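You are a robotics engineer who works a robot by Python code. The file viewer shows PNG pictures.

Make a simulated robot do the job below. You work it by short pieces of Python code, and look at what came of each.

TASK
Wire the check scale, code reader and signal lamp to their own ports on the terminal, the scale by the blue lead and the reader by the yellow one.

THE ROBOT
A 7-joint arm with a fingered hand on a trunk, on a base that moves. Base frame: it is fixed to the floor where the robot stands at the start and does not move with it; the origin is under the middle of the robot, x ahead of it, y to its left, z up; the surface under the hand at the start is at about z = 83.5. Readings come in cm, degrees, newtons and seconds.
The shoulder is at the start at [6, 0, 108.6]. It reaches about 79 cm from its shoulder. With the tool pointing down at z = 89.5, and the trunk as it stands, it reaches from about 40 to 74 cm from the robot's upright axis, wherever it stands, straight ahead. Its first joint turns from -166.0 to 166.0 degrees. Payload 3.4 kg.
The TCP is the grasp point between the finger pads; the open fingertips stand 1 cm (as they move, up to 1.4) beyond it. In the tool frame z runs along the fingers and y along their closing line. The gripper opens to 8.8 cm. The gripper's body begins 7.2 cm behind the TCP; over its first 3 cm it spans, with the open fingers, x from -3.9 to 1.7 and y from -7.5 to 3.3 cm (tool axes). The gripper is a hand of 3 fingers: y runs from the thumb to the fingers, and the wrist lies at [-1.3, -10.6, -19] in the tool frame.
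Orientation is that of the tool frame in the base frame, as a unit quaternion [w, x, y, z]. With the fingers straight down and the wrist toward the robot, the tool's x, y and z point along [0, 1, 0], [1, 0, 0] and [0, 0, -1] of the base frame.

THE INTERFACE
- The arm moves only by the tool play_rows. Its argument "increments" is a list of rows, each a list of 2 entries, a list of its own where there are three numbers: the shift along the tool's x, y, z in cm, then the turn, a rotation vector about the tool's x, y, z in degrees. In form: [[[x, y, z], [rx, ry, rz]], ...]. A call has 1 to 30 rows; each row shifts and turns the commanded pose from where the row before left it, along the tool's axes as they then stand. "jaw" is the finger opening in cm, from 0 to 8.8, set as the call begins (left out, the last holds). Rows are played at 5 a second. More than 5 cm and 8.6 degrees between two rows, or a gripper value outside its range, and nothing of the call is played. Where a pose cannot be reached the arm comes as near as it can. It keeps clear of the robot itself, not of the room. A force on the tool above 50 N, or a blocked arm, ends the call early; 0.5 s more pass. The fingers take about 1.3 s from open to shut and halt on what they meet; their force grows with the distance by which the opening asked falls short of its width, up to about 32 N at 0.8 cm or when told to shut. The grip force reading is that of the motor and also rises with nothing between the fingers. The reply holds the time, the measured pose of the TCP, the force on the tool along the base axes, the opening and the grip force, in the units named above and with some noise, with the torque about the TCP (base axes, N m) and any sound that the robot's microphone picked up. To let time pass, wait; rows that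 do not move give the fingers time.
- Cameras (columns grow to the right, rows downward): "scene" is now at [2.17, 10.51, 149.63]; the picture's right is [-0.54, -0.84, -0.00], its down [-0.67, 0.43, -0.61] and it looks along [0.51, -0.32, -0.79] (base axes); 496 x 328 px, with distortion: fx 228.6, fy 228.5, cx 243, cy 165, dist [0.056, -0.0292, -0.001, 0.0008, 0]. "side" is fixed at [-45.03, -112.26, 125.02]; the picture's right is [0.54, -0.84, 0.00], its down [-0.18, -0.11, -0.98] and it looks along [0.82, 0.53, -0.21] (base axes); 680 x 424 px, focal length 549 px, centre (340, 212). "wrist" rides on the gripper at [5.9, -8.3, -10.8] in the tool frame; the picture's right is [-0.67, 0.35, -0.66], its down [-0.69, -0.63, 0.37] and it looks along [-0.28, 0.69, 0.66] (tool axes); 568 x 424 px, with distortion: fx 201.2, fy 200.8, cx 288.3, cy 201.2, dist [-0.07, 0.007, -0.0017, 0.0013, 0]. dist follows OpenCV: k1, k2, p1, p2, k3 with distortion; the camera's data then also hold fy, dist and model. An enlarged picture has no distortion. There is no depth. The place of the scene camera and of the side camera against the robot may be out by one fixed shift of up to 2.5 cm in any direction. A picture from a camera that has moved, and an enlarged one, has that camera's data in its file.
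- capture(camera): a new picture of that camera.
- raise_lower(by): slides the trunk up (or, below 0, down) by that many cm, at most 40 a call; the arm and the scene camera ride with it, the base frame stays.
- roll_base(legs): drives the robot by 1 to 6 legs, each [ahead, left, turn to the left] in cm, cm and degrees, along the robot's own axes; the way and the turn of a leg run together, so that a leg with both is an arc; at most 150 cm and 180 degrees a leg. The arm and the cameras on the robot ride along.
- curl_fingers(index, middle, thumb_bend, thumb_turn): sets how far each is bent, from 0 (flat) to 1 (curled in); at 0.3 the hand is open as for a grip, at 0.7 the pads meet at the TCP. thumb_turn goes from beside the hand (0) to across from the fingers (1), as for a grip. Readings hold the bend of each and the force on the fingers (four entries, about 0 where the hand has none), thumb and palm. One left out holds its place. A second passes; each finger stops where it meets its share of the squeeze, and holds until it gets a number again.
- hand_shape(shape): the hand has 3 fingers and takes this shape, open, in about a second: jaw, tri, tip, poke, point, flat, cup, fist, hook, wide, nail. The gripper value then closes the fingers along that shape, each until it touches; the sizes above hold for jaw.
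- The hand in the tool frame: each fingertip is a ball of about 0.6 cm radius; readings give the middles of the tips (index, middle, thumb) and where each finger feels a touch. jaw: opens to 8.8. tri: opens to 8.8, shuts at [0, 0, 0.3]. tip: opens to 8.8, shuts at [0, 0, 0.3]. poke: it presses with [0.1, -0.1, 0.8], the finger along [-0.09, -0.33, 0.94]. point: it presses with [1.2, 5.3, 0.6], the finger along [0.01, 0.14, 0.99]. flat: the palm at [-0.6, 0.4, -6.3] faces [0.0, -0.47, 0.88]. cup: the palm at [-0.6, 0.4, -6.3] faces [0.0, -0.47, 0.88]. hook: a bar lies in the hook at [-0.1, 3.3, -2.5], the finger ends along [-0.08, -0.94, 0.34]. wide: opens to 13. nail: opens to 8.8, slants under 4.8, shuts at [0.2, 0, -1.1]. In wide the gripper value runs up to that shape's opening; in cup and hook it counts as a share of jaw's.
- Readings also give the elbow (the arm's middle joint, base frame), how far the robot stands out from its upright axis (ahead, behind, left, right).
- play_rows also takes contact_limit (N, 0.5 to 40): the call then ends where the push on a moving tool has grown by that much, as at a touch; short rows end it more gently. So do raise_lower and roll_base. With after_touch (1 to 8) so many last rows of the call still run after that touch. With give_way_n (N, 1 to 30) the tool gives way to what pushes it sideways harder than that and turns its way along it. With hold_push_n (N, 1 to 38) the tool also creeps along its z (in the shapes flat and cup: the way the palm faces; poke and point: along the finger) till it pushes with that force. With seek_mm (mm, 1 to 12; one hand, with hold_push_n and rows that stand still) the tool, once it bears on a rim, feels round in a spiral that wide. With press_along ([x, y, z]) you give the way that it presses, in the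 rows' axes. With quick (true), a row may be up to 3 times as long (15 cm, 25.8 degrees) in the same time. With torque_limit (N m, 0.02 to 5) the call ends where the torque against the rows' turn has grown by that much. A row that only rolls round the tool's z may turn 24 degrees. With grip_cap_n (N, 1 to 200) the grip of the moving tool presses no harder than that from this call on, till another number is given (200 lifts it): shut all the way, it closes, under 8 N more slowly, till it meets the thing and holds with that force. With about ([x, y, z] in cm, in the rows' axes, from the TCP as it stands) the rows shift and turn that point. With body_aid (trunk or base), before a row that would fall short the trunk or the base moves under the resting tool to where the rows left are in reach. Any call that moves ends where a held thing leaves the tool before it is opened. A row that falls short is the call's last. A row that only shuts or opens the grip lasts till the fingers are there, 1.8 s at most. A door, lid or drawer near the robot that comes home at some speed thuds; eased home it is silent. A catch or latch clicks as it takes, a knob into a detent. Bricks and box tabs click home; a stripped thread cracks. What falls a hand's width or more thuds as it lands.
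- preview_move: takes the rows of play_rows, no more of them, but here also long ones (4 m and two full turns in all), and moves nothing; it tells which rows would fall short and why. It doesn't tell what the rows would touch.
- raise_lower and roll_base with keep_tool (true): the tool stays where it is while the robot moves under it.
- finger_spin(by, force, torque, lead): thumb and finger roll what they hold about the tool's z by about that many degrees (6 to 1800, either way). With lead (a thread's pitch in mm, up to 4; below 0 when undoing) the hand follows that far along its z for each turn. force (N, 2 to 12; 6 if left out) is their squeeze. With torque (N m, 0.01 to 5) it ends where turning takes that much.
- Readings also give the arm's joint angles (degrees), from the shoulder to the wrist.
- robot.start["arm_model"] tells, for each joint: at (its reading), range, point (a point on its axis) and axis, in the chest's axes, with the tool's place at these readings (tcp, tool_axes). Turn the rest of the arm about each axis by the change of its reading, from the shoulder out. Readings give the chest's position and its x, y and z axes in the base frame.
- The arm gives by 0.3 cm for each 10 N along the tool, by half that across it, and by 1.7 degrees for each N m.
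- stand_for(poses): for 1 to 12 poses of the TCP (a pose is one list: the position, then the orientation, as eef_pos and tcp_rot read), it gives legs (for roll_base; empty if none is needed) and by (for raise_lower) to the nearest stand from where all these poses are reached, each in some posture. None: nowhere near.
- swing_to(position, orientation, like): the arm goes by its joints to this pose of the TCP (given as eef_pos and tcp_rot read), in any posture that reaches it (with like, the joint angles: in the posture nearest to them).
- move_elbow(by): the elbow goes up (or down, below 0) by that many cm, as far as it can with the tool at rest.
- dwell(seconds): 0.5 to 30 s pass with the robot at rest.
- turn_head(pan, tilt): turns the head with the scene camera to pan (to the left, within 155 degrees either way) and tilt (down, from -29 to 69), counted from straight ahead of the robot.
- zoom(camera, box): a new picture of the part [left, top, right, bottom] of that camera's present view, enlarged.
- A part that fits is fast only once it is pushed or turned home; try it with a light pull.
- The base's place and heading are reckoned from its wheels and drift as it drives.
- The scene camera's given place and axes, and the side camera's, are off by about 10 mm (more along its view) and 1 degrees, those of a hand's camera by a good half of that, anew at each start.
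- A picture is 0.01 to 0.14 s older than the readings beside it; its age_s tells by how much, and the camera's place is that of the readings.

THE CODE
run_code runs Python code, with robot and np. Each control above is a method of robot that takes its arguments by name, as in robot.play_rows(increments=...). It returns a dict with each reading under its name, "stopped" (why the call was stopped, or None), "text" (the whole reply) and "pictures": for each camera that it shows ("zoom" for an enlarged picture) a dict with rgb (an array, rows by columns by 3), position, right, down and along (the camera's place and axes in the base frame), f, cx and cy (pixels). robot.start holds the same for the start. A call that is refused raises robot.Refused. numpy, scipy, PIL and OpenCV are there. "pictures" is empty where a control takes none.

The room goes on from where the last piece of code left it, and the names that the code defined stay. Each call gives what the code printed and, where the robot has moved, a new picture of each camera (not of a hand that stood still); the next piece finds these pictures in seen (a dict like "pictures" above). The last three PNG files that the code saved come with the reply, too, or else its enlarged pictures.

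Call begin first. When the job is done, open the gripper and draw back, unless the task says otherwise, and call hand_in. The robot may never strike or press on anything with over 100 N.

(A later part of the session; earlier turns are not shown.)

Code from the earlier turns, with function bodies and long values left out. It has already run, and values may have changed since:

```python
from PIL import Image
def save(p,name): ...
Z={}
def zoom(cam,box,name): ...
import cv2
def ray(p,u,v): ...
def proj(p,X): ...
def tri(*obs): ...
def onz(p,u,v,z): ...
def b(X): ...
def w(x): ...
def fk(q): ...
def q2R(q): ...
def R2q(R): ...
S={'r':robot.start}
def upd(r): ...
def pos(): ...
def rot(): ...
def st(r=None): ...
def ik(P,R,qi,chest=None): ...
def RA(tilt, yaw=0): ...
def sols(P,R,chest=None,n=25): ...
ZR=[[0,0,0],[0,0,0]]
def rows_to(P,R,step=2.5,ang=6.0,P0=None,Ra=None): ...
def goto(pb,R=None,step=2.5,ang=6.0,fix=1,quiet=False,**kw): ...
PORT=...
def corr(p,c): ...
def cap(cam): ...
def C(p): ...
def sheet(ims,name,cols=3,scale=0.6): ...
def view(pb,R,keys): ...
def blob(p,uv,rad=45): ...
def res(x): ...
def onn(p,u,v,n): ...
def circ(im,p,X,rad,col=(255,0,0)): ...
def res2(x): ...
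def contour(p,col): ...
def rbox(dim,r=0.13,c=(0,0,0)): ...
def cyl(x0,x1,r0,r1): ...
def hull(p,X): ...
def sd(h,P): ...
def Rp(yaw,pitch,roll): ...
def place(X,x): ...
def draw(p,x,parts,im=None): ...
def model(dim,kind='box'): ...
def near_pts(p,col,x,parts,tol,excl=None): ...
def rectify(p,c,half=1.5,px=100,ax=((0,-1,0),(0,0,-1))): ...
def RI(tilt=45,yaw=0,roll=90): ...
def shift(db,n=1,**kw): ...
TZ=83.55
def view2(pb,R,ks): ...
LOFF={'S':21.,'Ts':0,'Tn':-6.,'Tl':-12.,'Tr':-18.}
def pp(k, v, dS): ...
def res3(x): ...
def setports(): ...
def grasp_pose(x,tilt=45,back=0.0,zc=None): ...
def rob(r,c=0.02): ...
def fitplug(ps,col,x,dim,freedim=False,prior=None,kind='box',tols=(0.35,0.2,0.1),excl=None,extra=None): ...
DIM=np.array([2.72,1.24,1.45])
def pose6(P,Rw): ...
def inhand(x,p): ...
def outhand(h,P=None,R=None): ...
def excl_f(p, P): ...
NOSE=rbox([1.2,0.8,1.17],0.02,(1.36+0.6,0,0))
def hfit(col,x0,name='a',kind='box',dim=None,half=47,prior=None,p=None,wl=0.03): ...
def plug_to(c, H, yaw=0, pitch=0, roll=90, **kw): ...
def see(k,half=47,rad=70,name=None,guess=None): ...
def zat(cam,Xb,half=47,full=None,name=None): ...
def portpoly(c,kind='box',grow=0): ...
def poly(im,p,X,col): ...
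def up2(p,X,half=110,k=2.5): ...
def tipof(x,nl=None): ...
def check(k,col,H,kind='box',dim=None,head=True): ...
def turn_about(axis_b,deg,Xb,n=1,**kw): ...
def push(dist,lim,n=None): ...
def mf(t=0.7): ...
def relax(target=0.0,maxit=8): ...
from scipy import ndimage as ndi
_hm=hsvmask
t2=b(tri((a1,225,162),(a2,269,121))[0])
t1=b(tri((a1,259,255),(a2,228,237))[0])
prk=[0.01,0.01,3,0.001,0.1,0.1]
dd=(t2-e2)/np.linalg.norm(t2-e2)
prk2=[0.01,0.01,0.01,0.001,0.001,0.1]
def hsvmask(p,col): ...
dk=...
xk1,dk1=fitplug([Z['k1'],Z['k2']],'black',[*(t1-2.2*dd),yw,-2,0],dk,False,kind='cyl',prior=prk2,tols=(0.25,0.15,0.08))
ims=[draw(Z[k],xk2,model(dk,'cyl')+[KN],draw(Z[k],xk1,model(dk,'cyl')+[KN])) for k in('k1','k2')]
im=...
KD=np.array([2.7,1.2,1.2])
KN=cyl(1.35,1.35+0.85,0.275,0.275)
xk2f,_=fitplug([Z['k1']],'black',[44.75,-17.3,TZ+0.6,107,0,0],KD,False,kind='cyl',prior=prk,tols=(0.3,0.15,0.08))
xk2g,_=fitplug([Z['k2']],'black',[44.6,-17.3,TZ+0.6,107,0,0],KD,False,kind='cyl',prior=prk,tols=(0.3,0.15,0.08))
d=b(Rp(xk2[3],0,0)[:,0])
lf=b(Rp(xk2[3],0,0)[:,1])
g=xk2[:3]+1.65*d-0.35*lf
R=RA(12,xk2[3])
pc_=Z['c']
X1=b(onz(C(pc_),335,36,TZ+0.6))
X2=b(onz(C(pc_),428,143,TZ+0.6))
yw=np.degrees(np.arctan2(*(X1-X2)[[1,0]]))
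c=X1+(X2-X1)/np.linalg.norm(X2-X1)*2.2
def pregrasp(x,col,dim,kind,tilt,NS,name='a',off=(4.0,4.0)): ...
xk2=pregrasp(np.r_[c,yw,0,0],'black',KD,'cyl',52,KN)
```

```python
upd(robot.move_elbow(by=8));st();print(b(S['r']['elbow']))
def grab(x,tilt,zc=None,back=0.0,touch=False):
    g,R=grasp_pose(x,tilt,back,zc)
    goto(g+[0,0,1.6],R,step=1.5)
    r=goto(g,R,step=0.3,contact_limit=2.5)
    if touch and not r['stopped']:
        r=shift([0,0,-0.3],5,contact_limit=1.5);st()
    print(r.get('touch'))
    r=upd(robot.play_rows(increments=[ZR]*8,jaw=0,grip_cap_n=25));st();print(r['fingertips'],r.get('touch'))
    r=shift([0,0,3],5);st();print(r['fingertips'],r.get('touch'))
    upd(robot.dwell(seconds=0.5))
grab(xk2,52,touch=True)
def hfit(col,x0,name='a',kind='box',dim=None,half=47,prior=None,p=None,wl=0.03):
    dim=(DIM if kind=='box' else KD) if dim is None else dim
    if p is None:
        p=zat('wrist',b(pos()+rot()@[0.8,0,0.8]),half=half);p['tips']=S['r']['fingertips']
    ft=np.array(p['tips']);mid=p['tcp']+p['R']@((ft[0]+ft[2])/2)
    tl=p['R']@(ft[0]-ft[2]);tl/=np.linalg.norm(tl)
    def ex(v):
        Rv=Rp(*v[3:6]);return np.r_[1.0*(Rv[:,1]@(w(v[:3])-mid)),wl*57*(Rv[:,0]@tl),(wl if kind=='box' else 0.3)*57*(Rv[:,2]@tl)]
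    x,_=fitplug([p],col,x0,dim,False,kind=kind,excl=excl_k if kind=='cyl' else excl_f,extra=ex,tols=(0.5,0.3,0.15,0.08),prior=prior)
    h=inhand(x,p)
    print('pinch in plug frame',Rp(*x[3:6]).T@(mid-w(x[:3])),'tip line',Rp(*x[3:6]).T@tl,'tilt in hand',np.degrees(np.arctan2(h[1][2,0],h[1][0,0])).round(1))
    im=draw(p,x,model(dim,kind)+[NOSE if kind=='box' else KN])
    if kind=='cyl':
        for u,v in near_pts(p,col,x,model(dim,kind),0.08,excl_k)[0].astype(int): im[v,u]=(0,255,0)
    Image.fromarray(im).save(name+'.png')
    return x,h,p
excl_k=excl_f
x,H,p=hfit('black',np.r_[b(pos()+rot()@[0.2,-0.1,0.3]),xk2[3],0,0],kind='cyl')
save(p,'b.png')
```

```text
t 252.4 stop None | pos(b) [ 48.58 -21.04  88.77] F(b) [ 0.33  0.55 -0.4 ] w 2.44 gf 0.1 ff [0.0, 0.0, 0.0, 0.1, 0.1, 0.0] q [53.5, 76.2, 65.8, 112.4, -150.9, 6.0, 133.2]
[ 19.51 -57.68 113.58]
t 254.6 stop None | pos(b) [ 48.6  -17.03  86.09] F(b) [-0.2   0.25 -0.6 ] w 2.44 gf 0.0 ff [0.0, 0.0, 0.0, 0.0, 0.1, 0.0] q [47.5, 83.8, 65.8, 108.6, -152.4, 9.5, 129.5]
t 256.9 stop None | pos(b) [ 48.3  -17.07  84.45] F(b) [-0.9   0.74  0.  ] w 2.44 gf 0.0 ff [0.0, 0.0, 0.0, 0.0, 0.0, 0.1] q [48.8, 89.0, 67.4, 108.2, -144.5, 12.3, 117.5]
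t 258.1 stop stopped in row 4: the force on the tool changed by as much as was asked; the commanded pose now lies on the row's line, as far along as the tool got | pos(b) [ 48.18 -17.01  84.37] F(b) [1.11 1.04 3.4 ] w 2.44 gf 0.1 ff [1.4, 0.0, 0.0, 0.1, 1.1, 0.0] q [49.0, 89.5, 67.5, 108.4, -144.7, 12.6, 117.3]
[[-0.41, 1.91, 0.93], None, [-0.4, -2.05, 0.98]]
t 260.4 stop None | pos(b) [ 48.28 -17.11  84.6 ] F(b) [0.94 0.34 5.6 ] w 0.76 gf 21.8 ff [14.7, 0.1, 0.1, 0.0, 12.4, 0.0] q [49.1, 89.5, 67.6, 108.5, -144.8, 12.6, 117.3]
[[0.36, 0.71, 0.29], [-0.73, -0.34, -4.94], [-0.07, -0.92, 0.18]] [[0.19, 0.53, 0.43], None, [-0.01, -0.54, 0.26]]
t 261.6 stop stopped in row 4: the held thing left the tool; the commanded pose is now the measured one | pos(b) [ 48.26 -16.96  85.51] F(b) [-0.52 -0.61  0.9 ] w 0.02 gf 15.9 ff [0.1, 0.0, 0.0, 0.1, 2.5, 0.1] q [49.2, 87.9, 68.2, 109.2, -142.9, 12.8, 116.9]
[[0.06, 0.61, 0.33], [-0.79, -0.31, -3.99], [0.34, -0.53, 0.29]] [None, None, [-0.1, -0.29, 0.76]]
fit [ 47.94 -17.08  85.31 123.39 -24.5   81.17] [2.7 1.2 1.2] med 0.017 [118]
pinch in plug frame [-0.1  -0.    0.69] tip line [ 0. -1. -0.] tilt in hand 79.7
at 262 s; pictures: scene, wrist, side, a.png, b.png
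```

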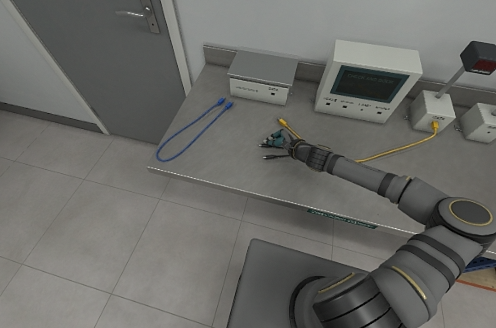

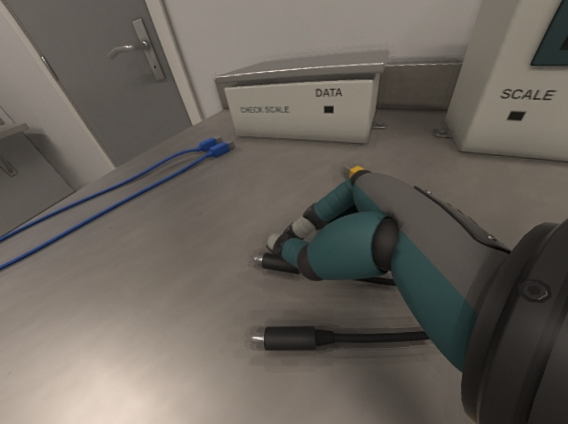

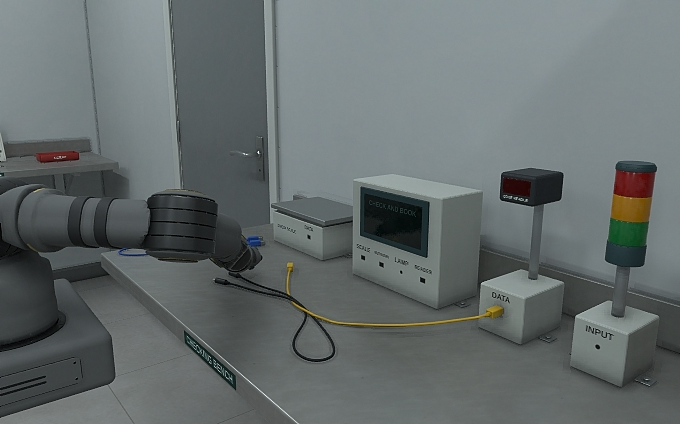

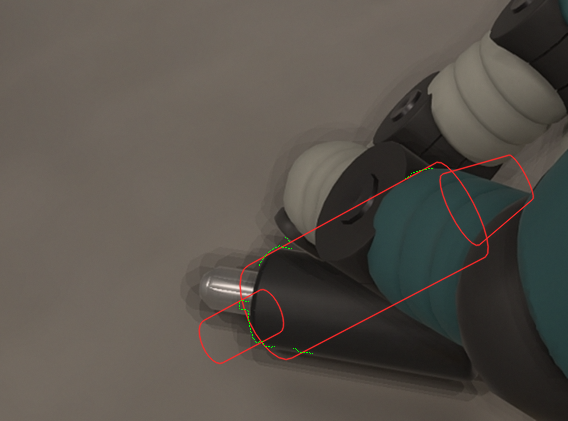

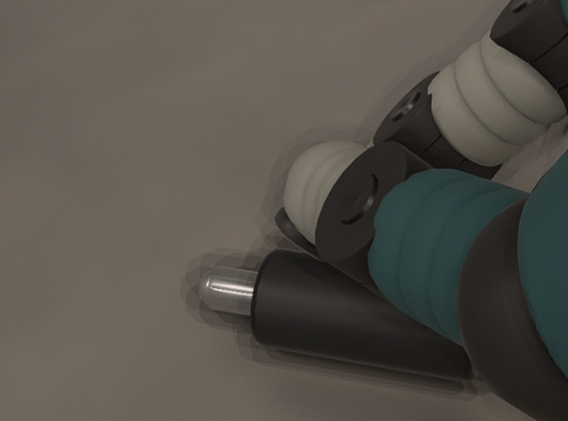

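```python
upd(robot.play_rows(increments=[ZR]*4,jaw=2.4,grip_cap_n=6))
shift([0,0,3],3)
xk2=pregrasp(xk2,'black',KD,'cyl',25,KN,off=(4.5,4.0))
def grab(x,tilt,zc=None,back=0.0,touch=False,cap_n=25):
    g,R=grasp_pose(x,tilt,back,zc)
    goto(g+[0,0,1.6],R,step=1.5)
    r=goto(g,R,step=0.3,contact_limit=2.5,fix=0)
    if touch and not r['stopped']:
        r=shift([0,0,-0.5],8,contact_limit=1.5);st()
    print(r.get('touch'),r['fingertips'])
    r=upd(robot.play_rows(increments=[ZR]*12,jaw=0,grip_cap_n=cap_n));st();print(r['fingertips'],r.get('touch'))
grab(xk2,25,touch=True,cap_n=5)
zat('wrist',b(pos()),name='b')
zat('side',b(pos()),half=30,name='c')
```

```text
t 266.8 stop None | pos(b) [ 48.75 -21.3   91.7 ] F(b) [0.23 0.83 0.  ] w 2.26 gf 0.1 ff [0.0, 0.0, 0.0, 0.0, 0.1, 0.1] q [17.7, 31.1, 34.1, 112.9, -108.4, -1.7, 119.6]
t 267.7 stop None | pos(b) [ 48.6  -21.31  88.61] F(b) [ 0.61 -0.52  0.8 ] w 2.26 gf 0.0 ff [0.0, 0.0, 0.0, 0.1, 0.0, 0.0] q [30.3, 43.8, 49.3, 112.7, -117.2, 9.4, 117.2]
fit [ 47.89 -17.    84.15  98.91  -0.02  -0.  ] [2.7 1.2 1.2] med 0.007 [278]
fit [ 47.89 -17.    84.15  98.79  -0.04  -0.01] [2.7 1.2 1.2] med 0.008 [266]
fit [ 47.89 -17.    84.15  99.    -0.    -0.  ] [2.7 1.2 1.2] med 0.007 [265]
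t 270.3 stop None | pos(b) [ 47.88 -17.02  86.33] F(b) [-0.03 -0.22  0.  ] w 2.26 gf 0.0 ff [0.0, 0.0, 0.1, 0.0, 0.0, 0.1] q [26.6, 52.1, 51.3, 109.6, -122.3, 12.6, 115.6]
t 271.9 stop None | pos(b) [ 48.05 -17.17  84.55] F(b) [-0.08 -0.67 -0.3 ] w 2.26 gf 0.0 ff [0.0, 0.0, 0.1, 0.0, 0.4, 0.0] q [27.9, 57.2, 52.8, 108.9, -126.8, 15.7, 116.3]
t 272.9 stop stopped in row 3: the force on the tool changed by as much as was asked; the commanded pose now lies on the row's line, as far along as the tool got | pos(b) [ 48.02 -17.13  84.54] F(b) [-0.15 -0.16  2.1 ] w 2.31 gf 0.0 ff [0.0, 0.0, 0.0, 0.1, 1.7, 0.1] q [27.8, 57.2, 52.7, 108.9, -126.7, 15.7, 116.2]
[None, None, [-0.42, -1.96, 0.99]] [[-0.04, 1.77, 0.34], [-0.74, -0.28, -4.04], [0.0, -1.87, 0.35]]
t 276.2 stop None | pos(b) [ 48.02 -17.13  84.53] F(b) [-0.44 -0.26  0.4 ] w 0.67 gf 2.5 ff [3.0, 0.0, 0.0, 0.0, 4.2, 0.1] q [27.9, 57.3, 52.8, 108.9, -126.9, 15.8, 116.3]
[[0.11, 0.83, 0.37], [-0.69, -0.31, -4.45], [0.06, -1.04, 0.29]] [[0.14, 0.55, 0.47], None, [-0.1, -0.78, 0.45]]
at 276 s; pictures: scene, wrist, side, a.png, b.png, c.png
```

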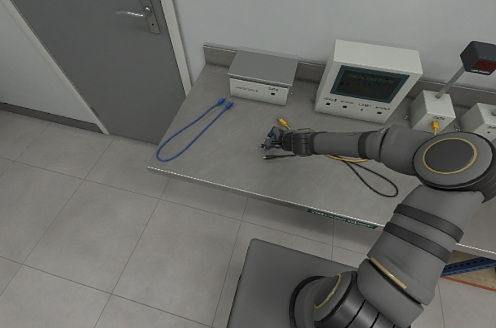

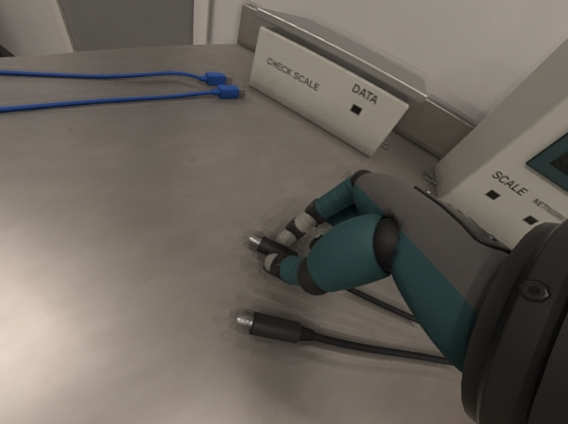

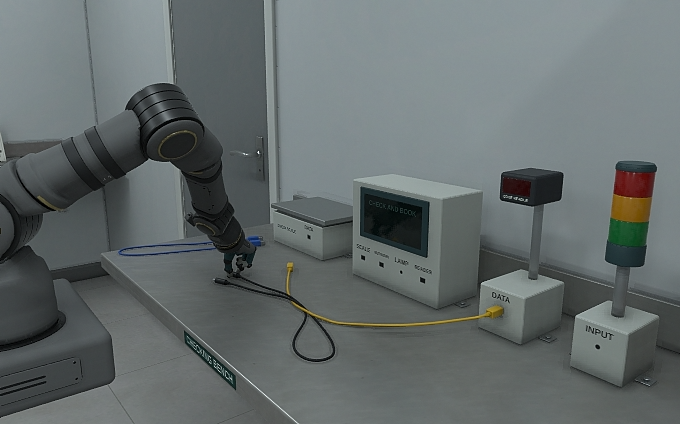

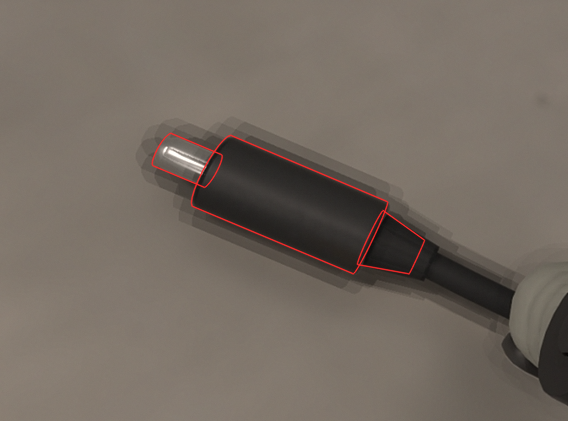

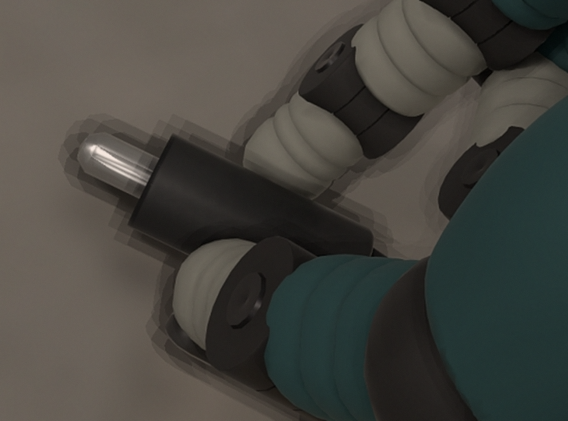

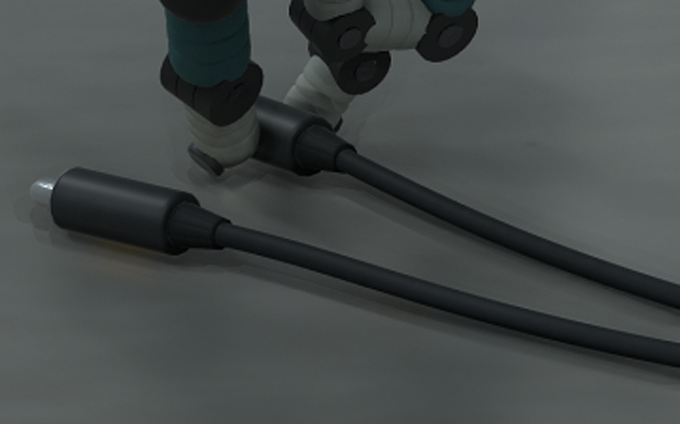

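```python
r=shift([0,0,1.0],4);upd(robot.dwell(seconds=1.0));st();print(S['r']['fingertips'],S['r'].get('touch'))
def excl_k(p,P):
    pc=C(p);k=excl_f(p,P)
    ft=np.array(p['tips'][0]);fm=np.array(p['tips'][1])
    for c,rad in ((ft+[0,0.9,-1.0],0.8),(ft+[0,1.6,-2.2],1.0),([-0.8,1.5,-3.0],1.0)):
        X=p['tcp']+p['R']@c;uv=proj(pc,X)[0];rr=rad*p['f']/((X-pc['position'])@pc['along'])
        k|=np.linalg.norm(P-uv,axis=1)<rr
    return k
x,H,p=hfit('black',np.r_[b(pos()+rot()@[0.1,-0.1,0.4]),xk2[3],0,0],kind='cyl')
upd(robot.dwell(seconds=4.0));st();print(S['r']['fingertips'],S['r'].get('touch'))
x,H,p=hfit('black',outhand(H),kind='cyl',name='b')
zat('side',b(pos()),half=30,name='c')
```

```text
t 278.4 stop None | pos(b) [ 48.01 -17.24  85.67] F(b) [ 0.08  0.67 -1.  ] w 0.66 gf 3.1 ff [3.0, 0.0, 0.1, 0.0, 2.9, 0.1] q [27.6, 54.7, 52.4, 109.3, -124.1, 14.5, 115.5]
[[0.11, 0.83, 0.37], [-0.69, -0.31, -4.45], [0.06, -1.04, 0.29]] [[0.14, 0.54, 0.42], None, [0.04, -0.77, 0.39]]
fit [ 47.83 -17.03  85.14 100.22  -1.96   1.31] [2.7 1.2 1.2] med 0.01 [243]
pinch in plug frame [-0.11  0.01  0.08] tip line [ 0.02 -1.    0.  ] tilt in hand 26.9
t 282.4 stop None | pos(b) [ 48.01 -17.24  85.67] F(b) [-0.79  0.14 -0.6 ] w 0.61 gf 3.5 ff [3.1, 0.1, 0.0, 0.0, 3.0, 0.1] q [27.6, 54.7, 52.4, 109.3, -124.1, 14.5, 115.5]
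[[0.14, 1.03, 0.41], [-0.69, -0.31, -4.45], [0.06, -1.04, 0.29]] [[0.09, 0.59, 0.33], None, [0.09, -0.65, 0.44]]
fit [ 47.89 -16.98  85.05 102.54   2.86   1.82] [2.7 1.2 1.2] med 0.01 [255]
pinch in plug frame [-0.12 -0.01  0.17] tip line [-0.01 -1.   -0.  ] tilt in hand 22.1
at 282 s; pictures: scene, wrist, side, a.png, b.png, c.png
```

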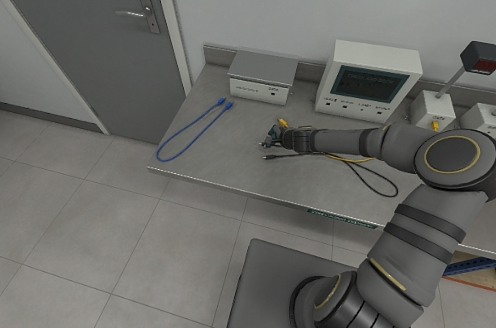

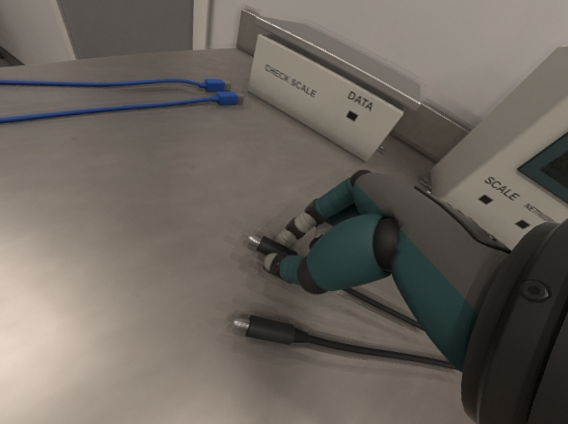

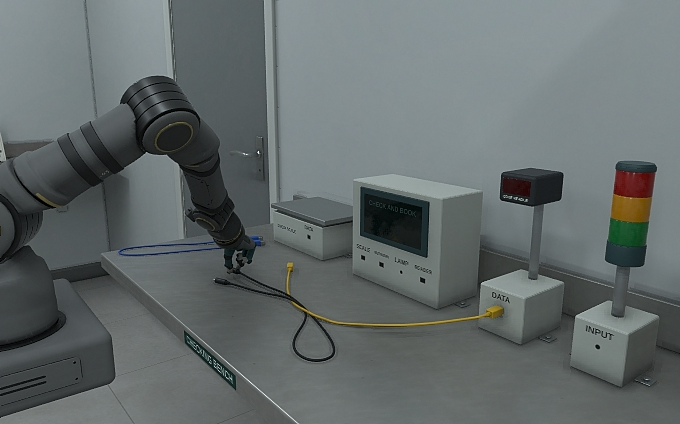

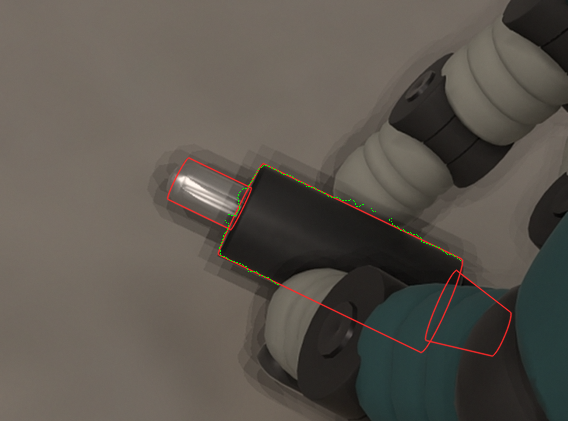

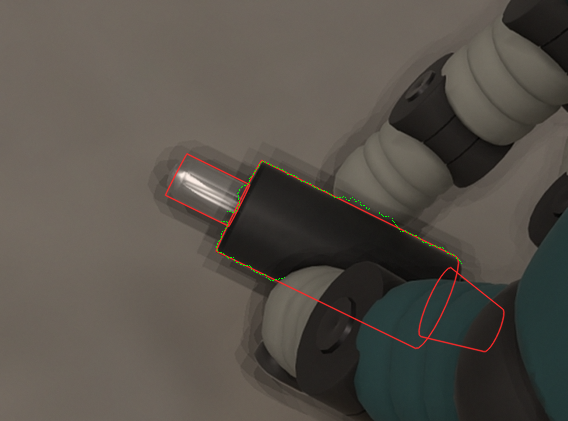

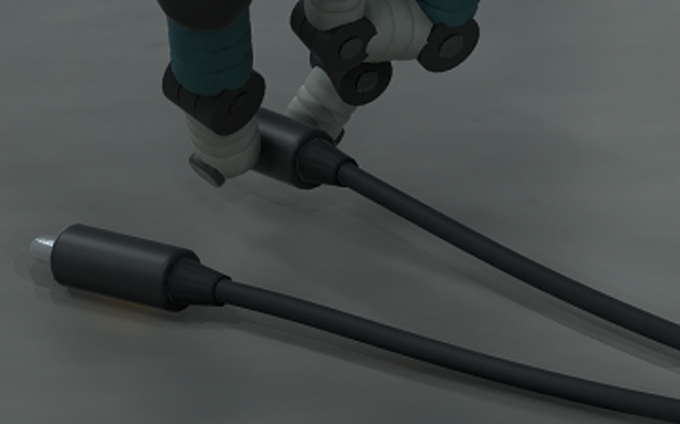

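```python
ims=[]
for capn in (8,11):
    r=upd(robot.play_rows(increments=[ZR]*10,jaw=0,grip_cap_n=capn));upd(robot.dwell(seconds=2));st();print(S['r']['fingertips'],S['r'].get('touch'))
    if S['r']['width']<0.3: break
    x,H,p=hfit('black',outhand(H),kind='cyl',name='b');ims.append(np.array(Image.open('b.png')))
    ims.append(zat('side',b(pos()),half=30)['rgb'])
sheet(ims,'b.png',2,0.9)
```

```text
t 286.4 stop None | pos(b) [ 48.01 -17.24  85.67] F(b) [0.08 0.67 0.  ] w 0.75 gf 3.8 ff [3.1, 0.0, 0.0, 0.1, 2.9, 0.0] q [27.6, 54.7, 52.4, 109.3, -124.1, 14.5, 115.5]
[[0.08, 0.9, 0.38], [-0.69, -0.31, -4.45], [0.13, -1.12, 0.28]] [[-0.14, 0.57, 0.4], None, [0.05, -0.68, 0.43]]
fit [ 47.81 -17.03  85.17  98.13  -1.89   2.92] [2.7 1.2 1.2] med 0.011 [261]
pinch in plug frame [-0.1  -0.    0.06] tip line [ 0.01 -1.   -0.  ] tilt in hand 26.9
t 290.5 stop None | pos(b) [ 48.01 -17.24  85.67] F(b) [-0.03  0.09 -1.1 ] w 0.55 gf 4.8 ff [4.4, 0.1, 0.0, 0.1, 4.6, 0.0] q [27.6, 54.7, 52.4, 109.3, -124.1, 14.5, 115.5]
[[0.08, 0.9, 0.38], [-0.68, -0.17, -4.71], [0.13, -1.12, 0.28]] [[0.01, 0.42, 0.53], None, [-0.04, -0.54, 0.42]]
fit [ 47.8  -17.05  85.15  99.05  -3.48   2.96] [2.7 1.2 1.2] med 0.011 [254]
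pinch in plug frame [-0.08 -0.01  0.08] tip line [-0. -1. -0.] tilt in hand 28.4
at 291 s; pictures: scene, wrist, side, b.png
```

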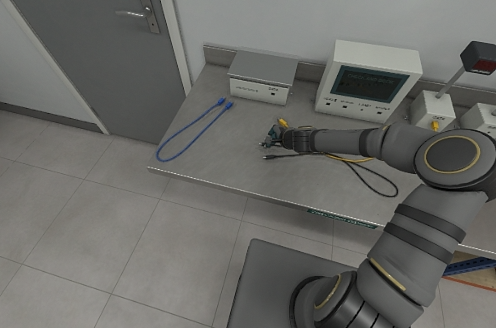

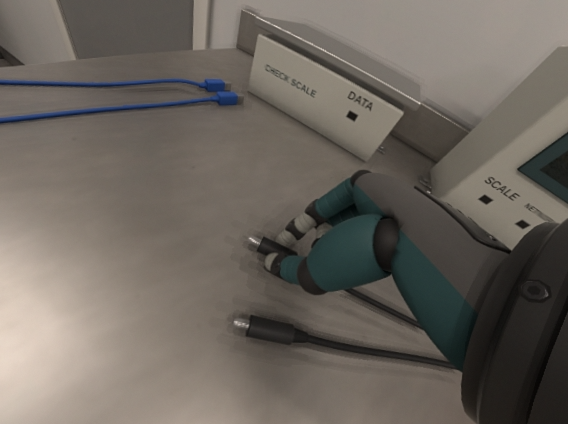

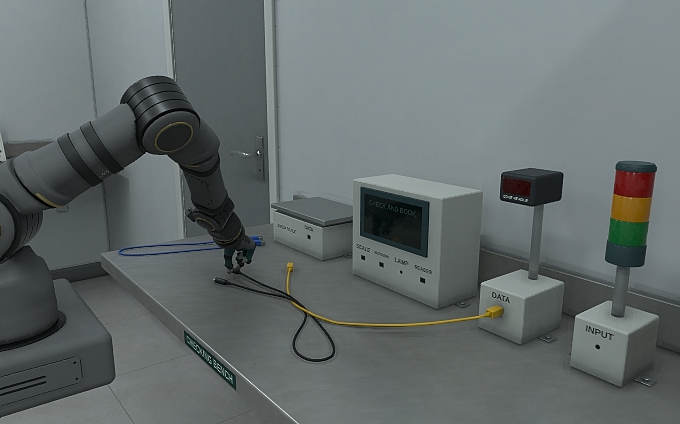

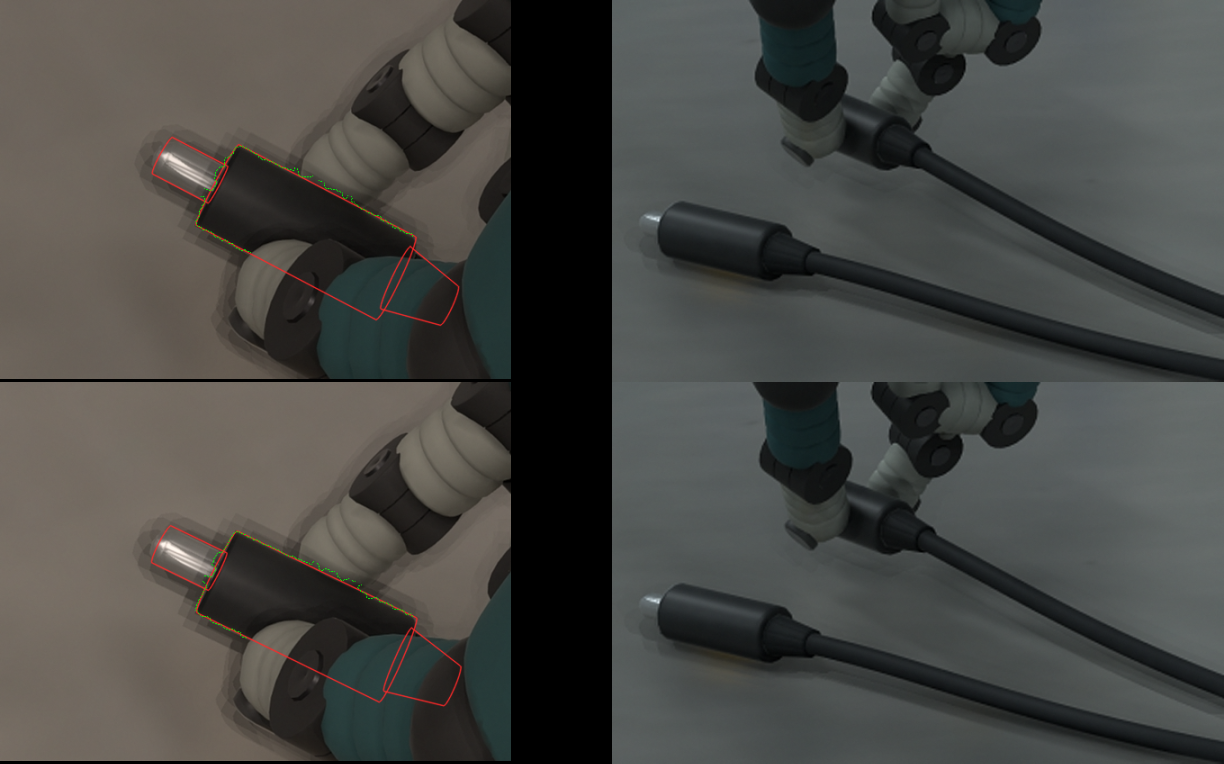

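```python
ims=[]
for capn in (15,20):
    r=upd(robot.play_rows(increments=[ZR]*10,jaw=0,grip_cap_n=capn));upd(robot.dwell(seconds=3));st();print(S['r']['fingertips'],S['r'].get('touch'))
    if S['r']['width']<0.3: break
    x,H,p=hfit('black',outhand(H),kind='cyl',name='b');ims.append(np.array(Image.open('b.png')))
    ims.append(zat('side',b(pos()),half=30)['rgb'])
sheet(ims,'b.png',2,0.9)
```

```text
t 295.6 stop None | pos(b) [ 48.01 -17.24  85.67] F(b) [ 0.46  0.49 -0.7 ] w 0.74 gf 6.9 ff [6.2, 0.0, 0.1, 0.1, 6.5, 0.0] q [27.6, 54.7, 52.4, 109.3, -124.1, 14.5, 115.5]
[[0.08, 0.83, 0.33], [-0.71, -0.21, -4.88], [0.05, -1.09, 0.29]] [[-0.01, 0.5, 0.34], None, [0.03, -0.7, 0.38]]
fit [ 47.81 -17.01  85.13  99.27   1.61   0.5 ] [2.7 1.2 1.2] med 0.012 [260]
pinch in plug frame [-0.15  0.01  0.11] tip line [ 0.01 -1.   -0.  ] tilt in hand 23.4
t 300.7 stop None | pos(b) [ 48.01 -17.24  85.67] F(b) [ 1.38  0.6  -0.5 ] w 0.65 gf 9.0 ff [8.5, 0.0, 0.0, 0.1, 8.7, 0.0] q [27.6, 54.7, 52.4, 109.3, -124.1, 14.5, 115.5]
[[0.08, 0.83, 0.33], [-0.71, -0.21, -4.88], [0.03, -1.0, 0.11]] [[-0.02, 0.43, 0.46], None, [-0.05, -0.69, 0.37]]
fit [ 47.8  -17.05  85.11 102.95   4.85   5.31] [2.7 1.2 1.2] med 0.009 [257]
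pinch in plug frame [-0.16 -0.01  0.22] tip line [-0.01 -1.    0.  ] tilt in hand 20.1
at 301 s; pictures: scene, wrist, side, b.png
```

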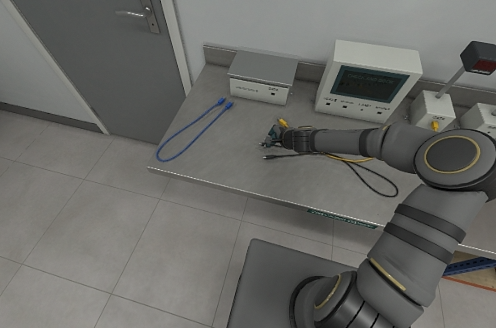

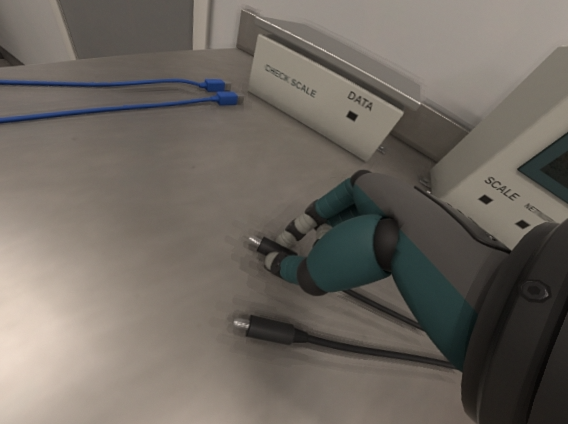

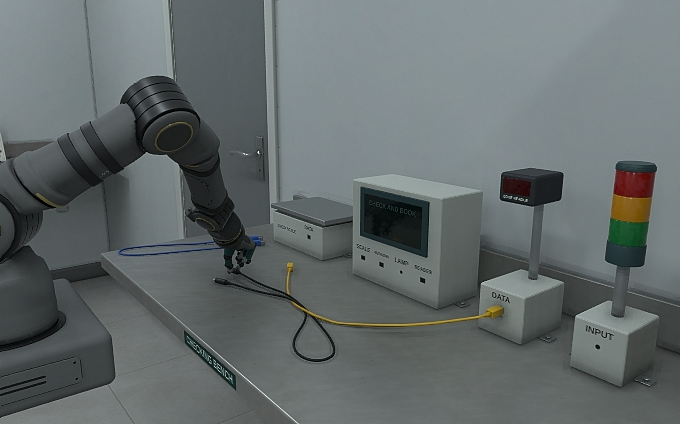

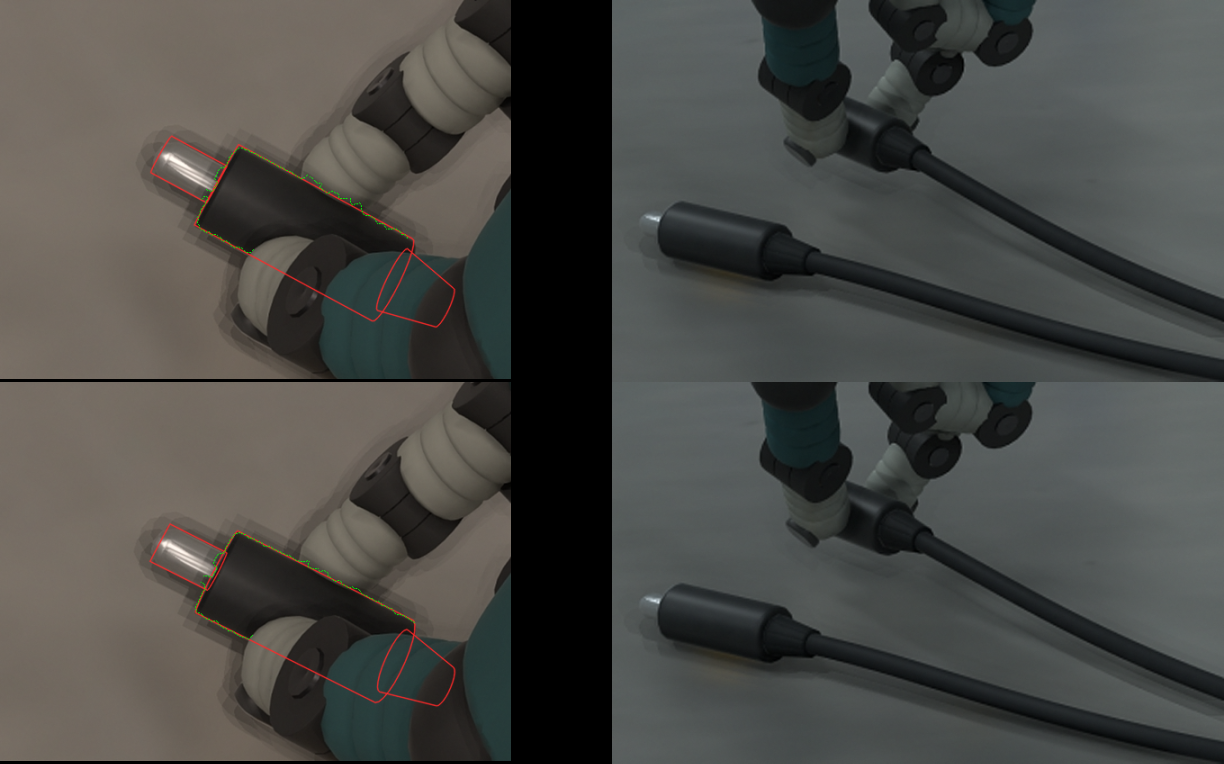

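```python
def held():
    ok=S['r']['width']>0.35 and not (S['r']['stopped'] and 'left the tool' in S['r']['stopped'])
    if not ok: print('LOST',S['r']['text'])
    return ok
for pb,R in [([49,-18,88.5],RA(25,92)),([55,-22,91],RA(25,60)),([59,-30,92],RA(25,25)),([59,-38,92],RI(25,0,30))]:
    goto(pb,R,step=1.2,ang=4,fix=0)
    if not held(): break
else:
    r=upd(robot.roll_base(legs=[[8,-14,0]],keep_tool=True));st();print(b(r['chest position']))
    if held(): goto([60,-46,91],RI(25,-8,90),step=1.2,ang=4,fix=0)
robot.turn_head(pan=-3,tilt=48)
zat('scene',[55,-42,85],half=80,name='a')
zat('wrist',b(pos()),name='b')
```

```text
t 301.9 stop None | pos(b) [ 48.93 -18.01  88.43] F(b) [ 0.18  0.38 -0.4 ] w 0.65 gf 8.9 ff [8.6, 0.0, 0.0, 0.1, 8.6, 0.1] q [26.4, 47.7, 52.0, 110.1, -114.2, 16.0, 116.1]
t 304.1 stop None | pos(b) [ 54.98 -21.81  90.99] F(b) [-0.26  0.12  0.3 ] w 0.65 gf 9.4 ff [8.4, 0.0, 0.1, 0.0, 8.5, 0.1] q [20.3, 48.1, 51.6, 101.2, -103.7, 39.2, 130.5]
t 306.4 stop None | pos(b) [ 58.97 -30.13  92.02] F(b) [ 0.49 -0.78 -0.9 ] w 0.65 gf 9.2 ff [8.0, 0.0, 0.1, 0.0, 8.2, 0.0] q [13.4, 52.0, 46.0, 86.2, -91.7, 60.7, 142.4]
t 308.9 stop None | pos(b) [ 58.98 -38.    92.03] F(b) [ 0.29 -0.21 -0.3 ] w 0.65 gf 8.9 ff [7.5, 0.0, 0.1, 0.1, 7.6, 0.1] q [32.7, 55.4, 55.2, 80.9, -67.9, 56.2, 141.8]
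t 310.9 stop stopped in leg 1: the held thing left the tool; the commanded pose is now the measured one | pos(b) [ 59.05 -38.15  91.85] F(b) [0.62 0.33 0.4 ] w 0.0 gf 12.5 ff [0.1, 0.0, 0.1, 0.0, 0.0, 0.0] q [32.6, 55.2, 54.9, 81.2, -67.8, 55.9, 142.1]
[ -3.79 -38.82 108.09]
LOST t: 310.9
eef_pos: [42.64, -55.9, 91.85]
tcp_rot: [-0.21, 0.919, -0.22, 0.252]
ft_force: [0.7, 0.1, 0.4]
torque: [-0.01, 0.0, 0.04]
width: 0.0
gripper_force: 12.5
shape: tip
bend: [0.7, 0.99, 0.7, 1.0]
finger forces: [0.1, 0.0, 0.1, 0.0, 0.0, 0.0]
fingertips: [[0.14, 0.29, 0.32], [-0.7, -0.18, -4.72], [-0.38, -0.39, 0.27]]
joint angles: [32.6, 55.2, 54.9, 81.2, -67.8, 55.9, 142.1]
elbow: [4.86, -53.67, 121.5]
trunk travel left (down, up): [-55.3, 3.7]
robot x, y, heading: [-16.57, -35.18, -20.2]
stands out: [64.6, 27.5, 27.4, 27.2]
chest position: [-16.72, -35.24, 108.09]
chest axes: [[0.9372, -0.3488, -0.0001], [0.3488, 0.9372, -0.0004], [0.0002, 0.0003, 1.0]]
head pan, tilt: [15.0, 58.0]
stopped in leg 1: the held thing left the tool; the commanded pose is now the measured one
at 312 s; pictures: scene, wrist, side, a.png, b.png
```

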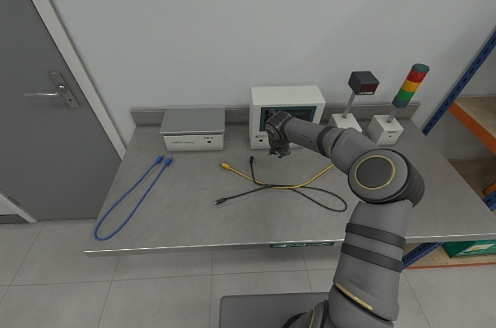

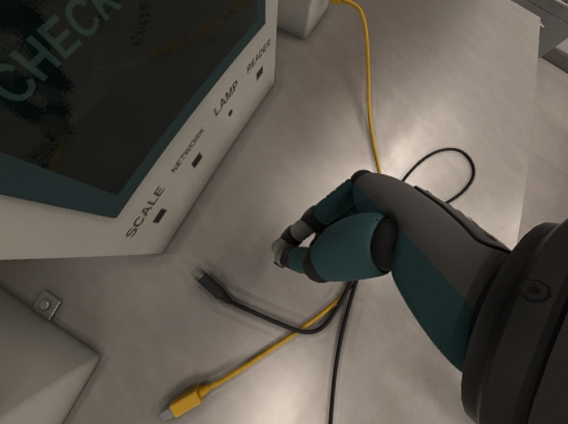

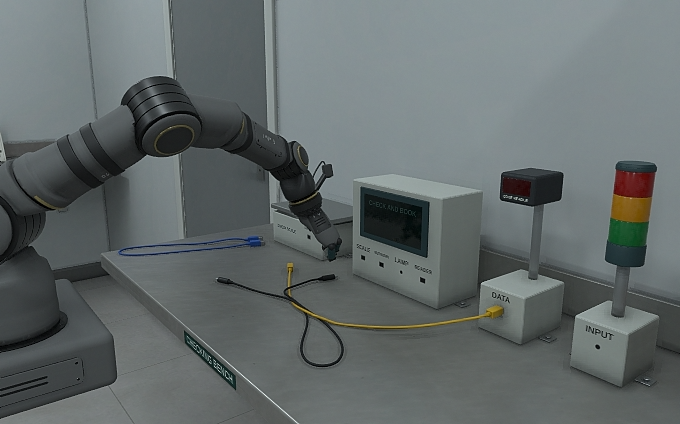

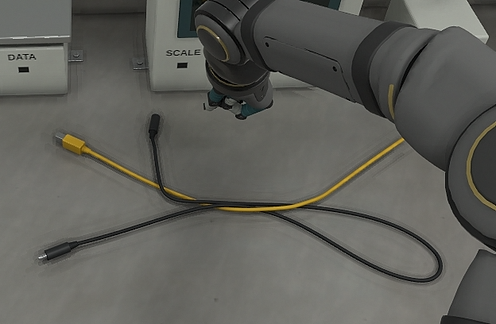

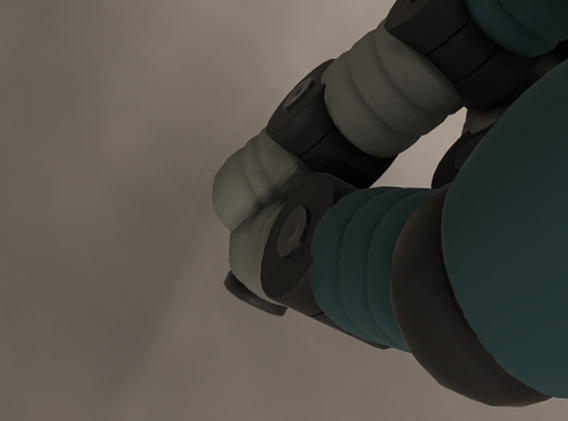

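```python
upd(robot.play_rows(increments=[ZR]*3,jaw=2.4,grip_cap_n=8))
pa=Z['a'];X1=b(onz(pa,156,114,TZ+0.6));X2=b(onz(pa,154,140,TZ+0.6));print(X1,X2)
goto([55,-36,94],RA(40,0))
r=upd(robot.roll_base(legs=[[7,-9,0]],keep_tool=True));st();print(b(r['chest position']))
q,e,pts=ik(pos(),rot(),np.array([0,30,10,110,90,-30,0.]));print(q,e)
upd(robot.dwell(seconds=0.5))
p=zat('wrist',[61,-33,84.1],half=70,name='a')
SEEN=[]
for k in('Ts','Tn','Tl','Tr'): see(k,rad=90,guess=PORT[k]+[0,-0.3,0])
sheet(SEEN,'b.png',4,0.5)
```

```text
[ 64.5  -31.29  84.15] [ 59.95 -30.63  84.15]
t 317.7 stop None | pos(b) [ 55.09 -35.97  94.1 ] F(b) [-0.27 -0.42 -0.1 ] w 2.46 gf 0.2 ff [0.1, 0.0, 0.1, 0.0, 0.0, 0.0] q [-32.0, 35.7, -15.6, 100.5, -64.6, 44.1, 172.8]
t 320.6 stop None | pos(b) [ 54.93 -36.11  94.22] F(b) [-0.33  0.62 -0.5 ] w 2.46 gf 0.0 ff [0.1, 0.1, 0.0, 0.0, 0.0, 0.0] q [-64.1, 36.3, -34.6, 106.4, -46.5, 47.4, 173.4]
[  2.85 -47.98 108.1 ]
[-18.71  32.48  19.15 106.68 105.95 -66.4    6.41] 5.144639162642941e-05
Ts on z [ 69.97 -35.9   88.52] on n [ 69.82 -35.83  88.68]
Tn on z [ 70.   -41.9   88.52] on n [ 69.8  -41.75  88.73]
Tl on z [ 70.02 -47.93  88.52] on n [ 69.78 -47.66  88.77]
Tr on z [ 70.04 -53.95  88.52] on n [ 69.77 -53.55  88.8 ]
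at 321 s; pictures: scene, wrist, side, a.png, b.png
```

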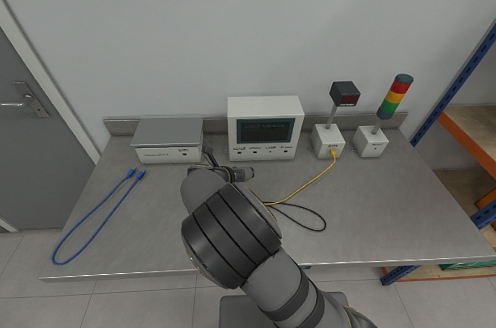

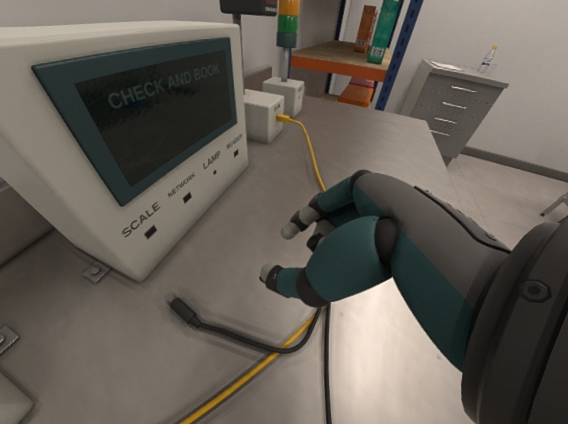

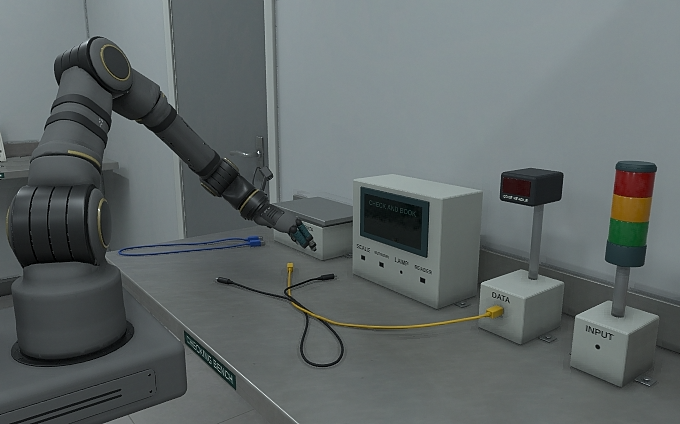

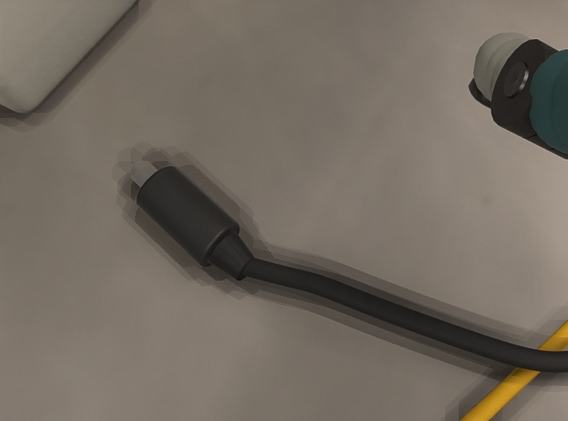

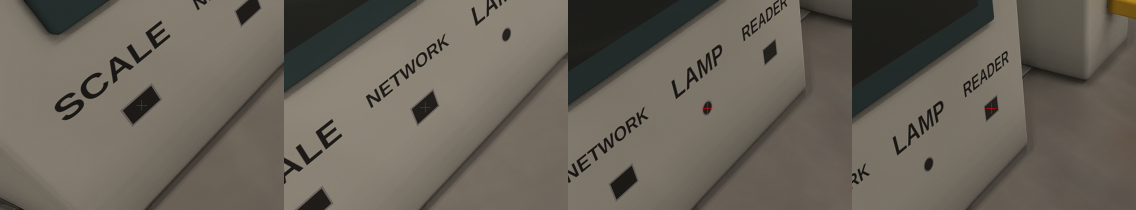

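```python
FR=np.array([69.97,-35.92,88.52,0.1]);LOFF['R']=-35.9;setports()
pa=C(Z['a']);X1=b(onz(pa,138,165,TZ+0.6));X2=b(onz(pa,247,269,TZ+0.6));print(X1,X2)
yw=np.degrees(np.arctan2(*(X1-X2)[[1,0]]));c=X1+(X2-X1)/np.linalg.norm(X2-X1)*2.2
xk2,_=fitplug([Z['a']],'black',[*c,yw,0,0],KD,False,kind='cyl',prior=prk,tols=(0.4,0.2,0.08))
goto([47,-38,103],RA(42,5),fix=0)
P=w([48,-38,103]);R=RA(42,5)
q,e,pts=ik(P,R,np.array([-10,10,10,125,110,-50,0.]));print(q,e)
r=upd(robot.swing_to(position=P.tolist(),orientation=R2q(R),like=q.tolist()));st()
xk2=pregrasp(xk2,'black',KD,'cyl',42,KN,off=(4.5,4.0))
```

```text
[ 65.75 -32.    84.15] [ 61.17 -30.97  84.15]
fit [ 63.58 -31.48  84.15 -12.18   0.01  -0.01] [2.7 1.2 1.2] med 0.01 [144]
t 323.1 stop None | pos(b) [ 46.98 -37.86 102.98] F(b) [-0.49 -0.71  0.6 ] w 2.46 gf 0.0 ff [0.0, 0.0, 0.0, 0.0, 0.0, 0.1] q [-111.0, 11.2, -74.1, 127.2, -54.9, 54.7, 172.7]
[-19.47   4.71  19.95 126.01 114.04 -62.97  -1.78] 5.022817012030266e-05
t 327.9 stop None | pos(b) [ 47.9  -38.03 103.08] F(b) [-0.73  0.27 -0.2 ] w 2.46 gf 0.0 ff [0.0, 0.0, 0.1, 0.0, 0.0, 0.0] q [-21.7, 4.9, 17.6, 125.8, 113.9, -63.1, -1.9]
t 330.1 stop None | pos(b) [ 59.17 -30.31  91.36] F(b) [ 0.29 -0.21 -0.2 ] w 2.46 gf 0.0 ff [0.0, 0.0, 0.1, 0.0, 0.0, 0.0] q [-29.5, 54.8, 14.5, 72.8, 114.3, -80.7, 4.4]
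t 331.4 stop None | pos(b) [ 59.01 -30.67  88.67] F(b) [ 1.23  0.12 -0.4 ] w 2.46 gf 0.1 ff [0.0, 0.0, 0.1, 0.1, 0.1, 0.0] q [-29.7, 57.8, 14.0, 73.3, 113.2, -78.8, 7.3]
fit [ 63.59 -31.35  84.15 -12.1   -0.04  -0.01] [2.7 1.2 1.2] med 0.01 [252]
fit [ 63.59 -31.35  84.15 -12.48  -0.03  -0.01] [2.7 1.2 1.2] med 0.011 [252]
fit [ 63.59 -31.35  84.15 -12.09  -0.02  -0.02] [2.7 1.2 1.2] med 0.011 [252]
at 332 s; pictures: scene, wrist, side, a.png
```

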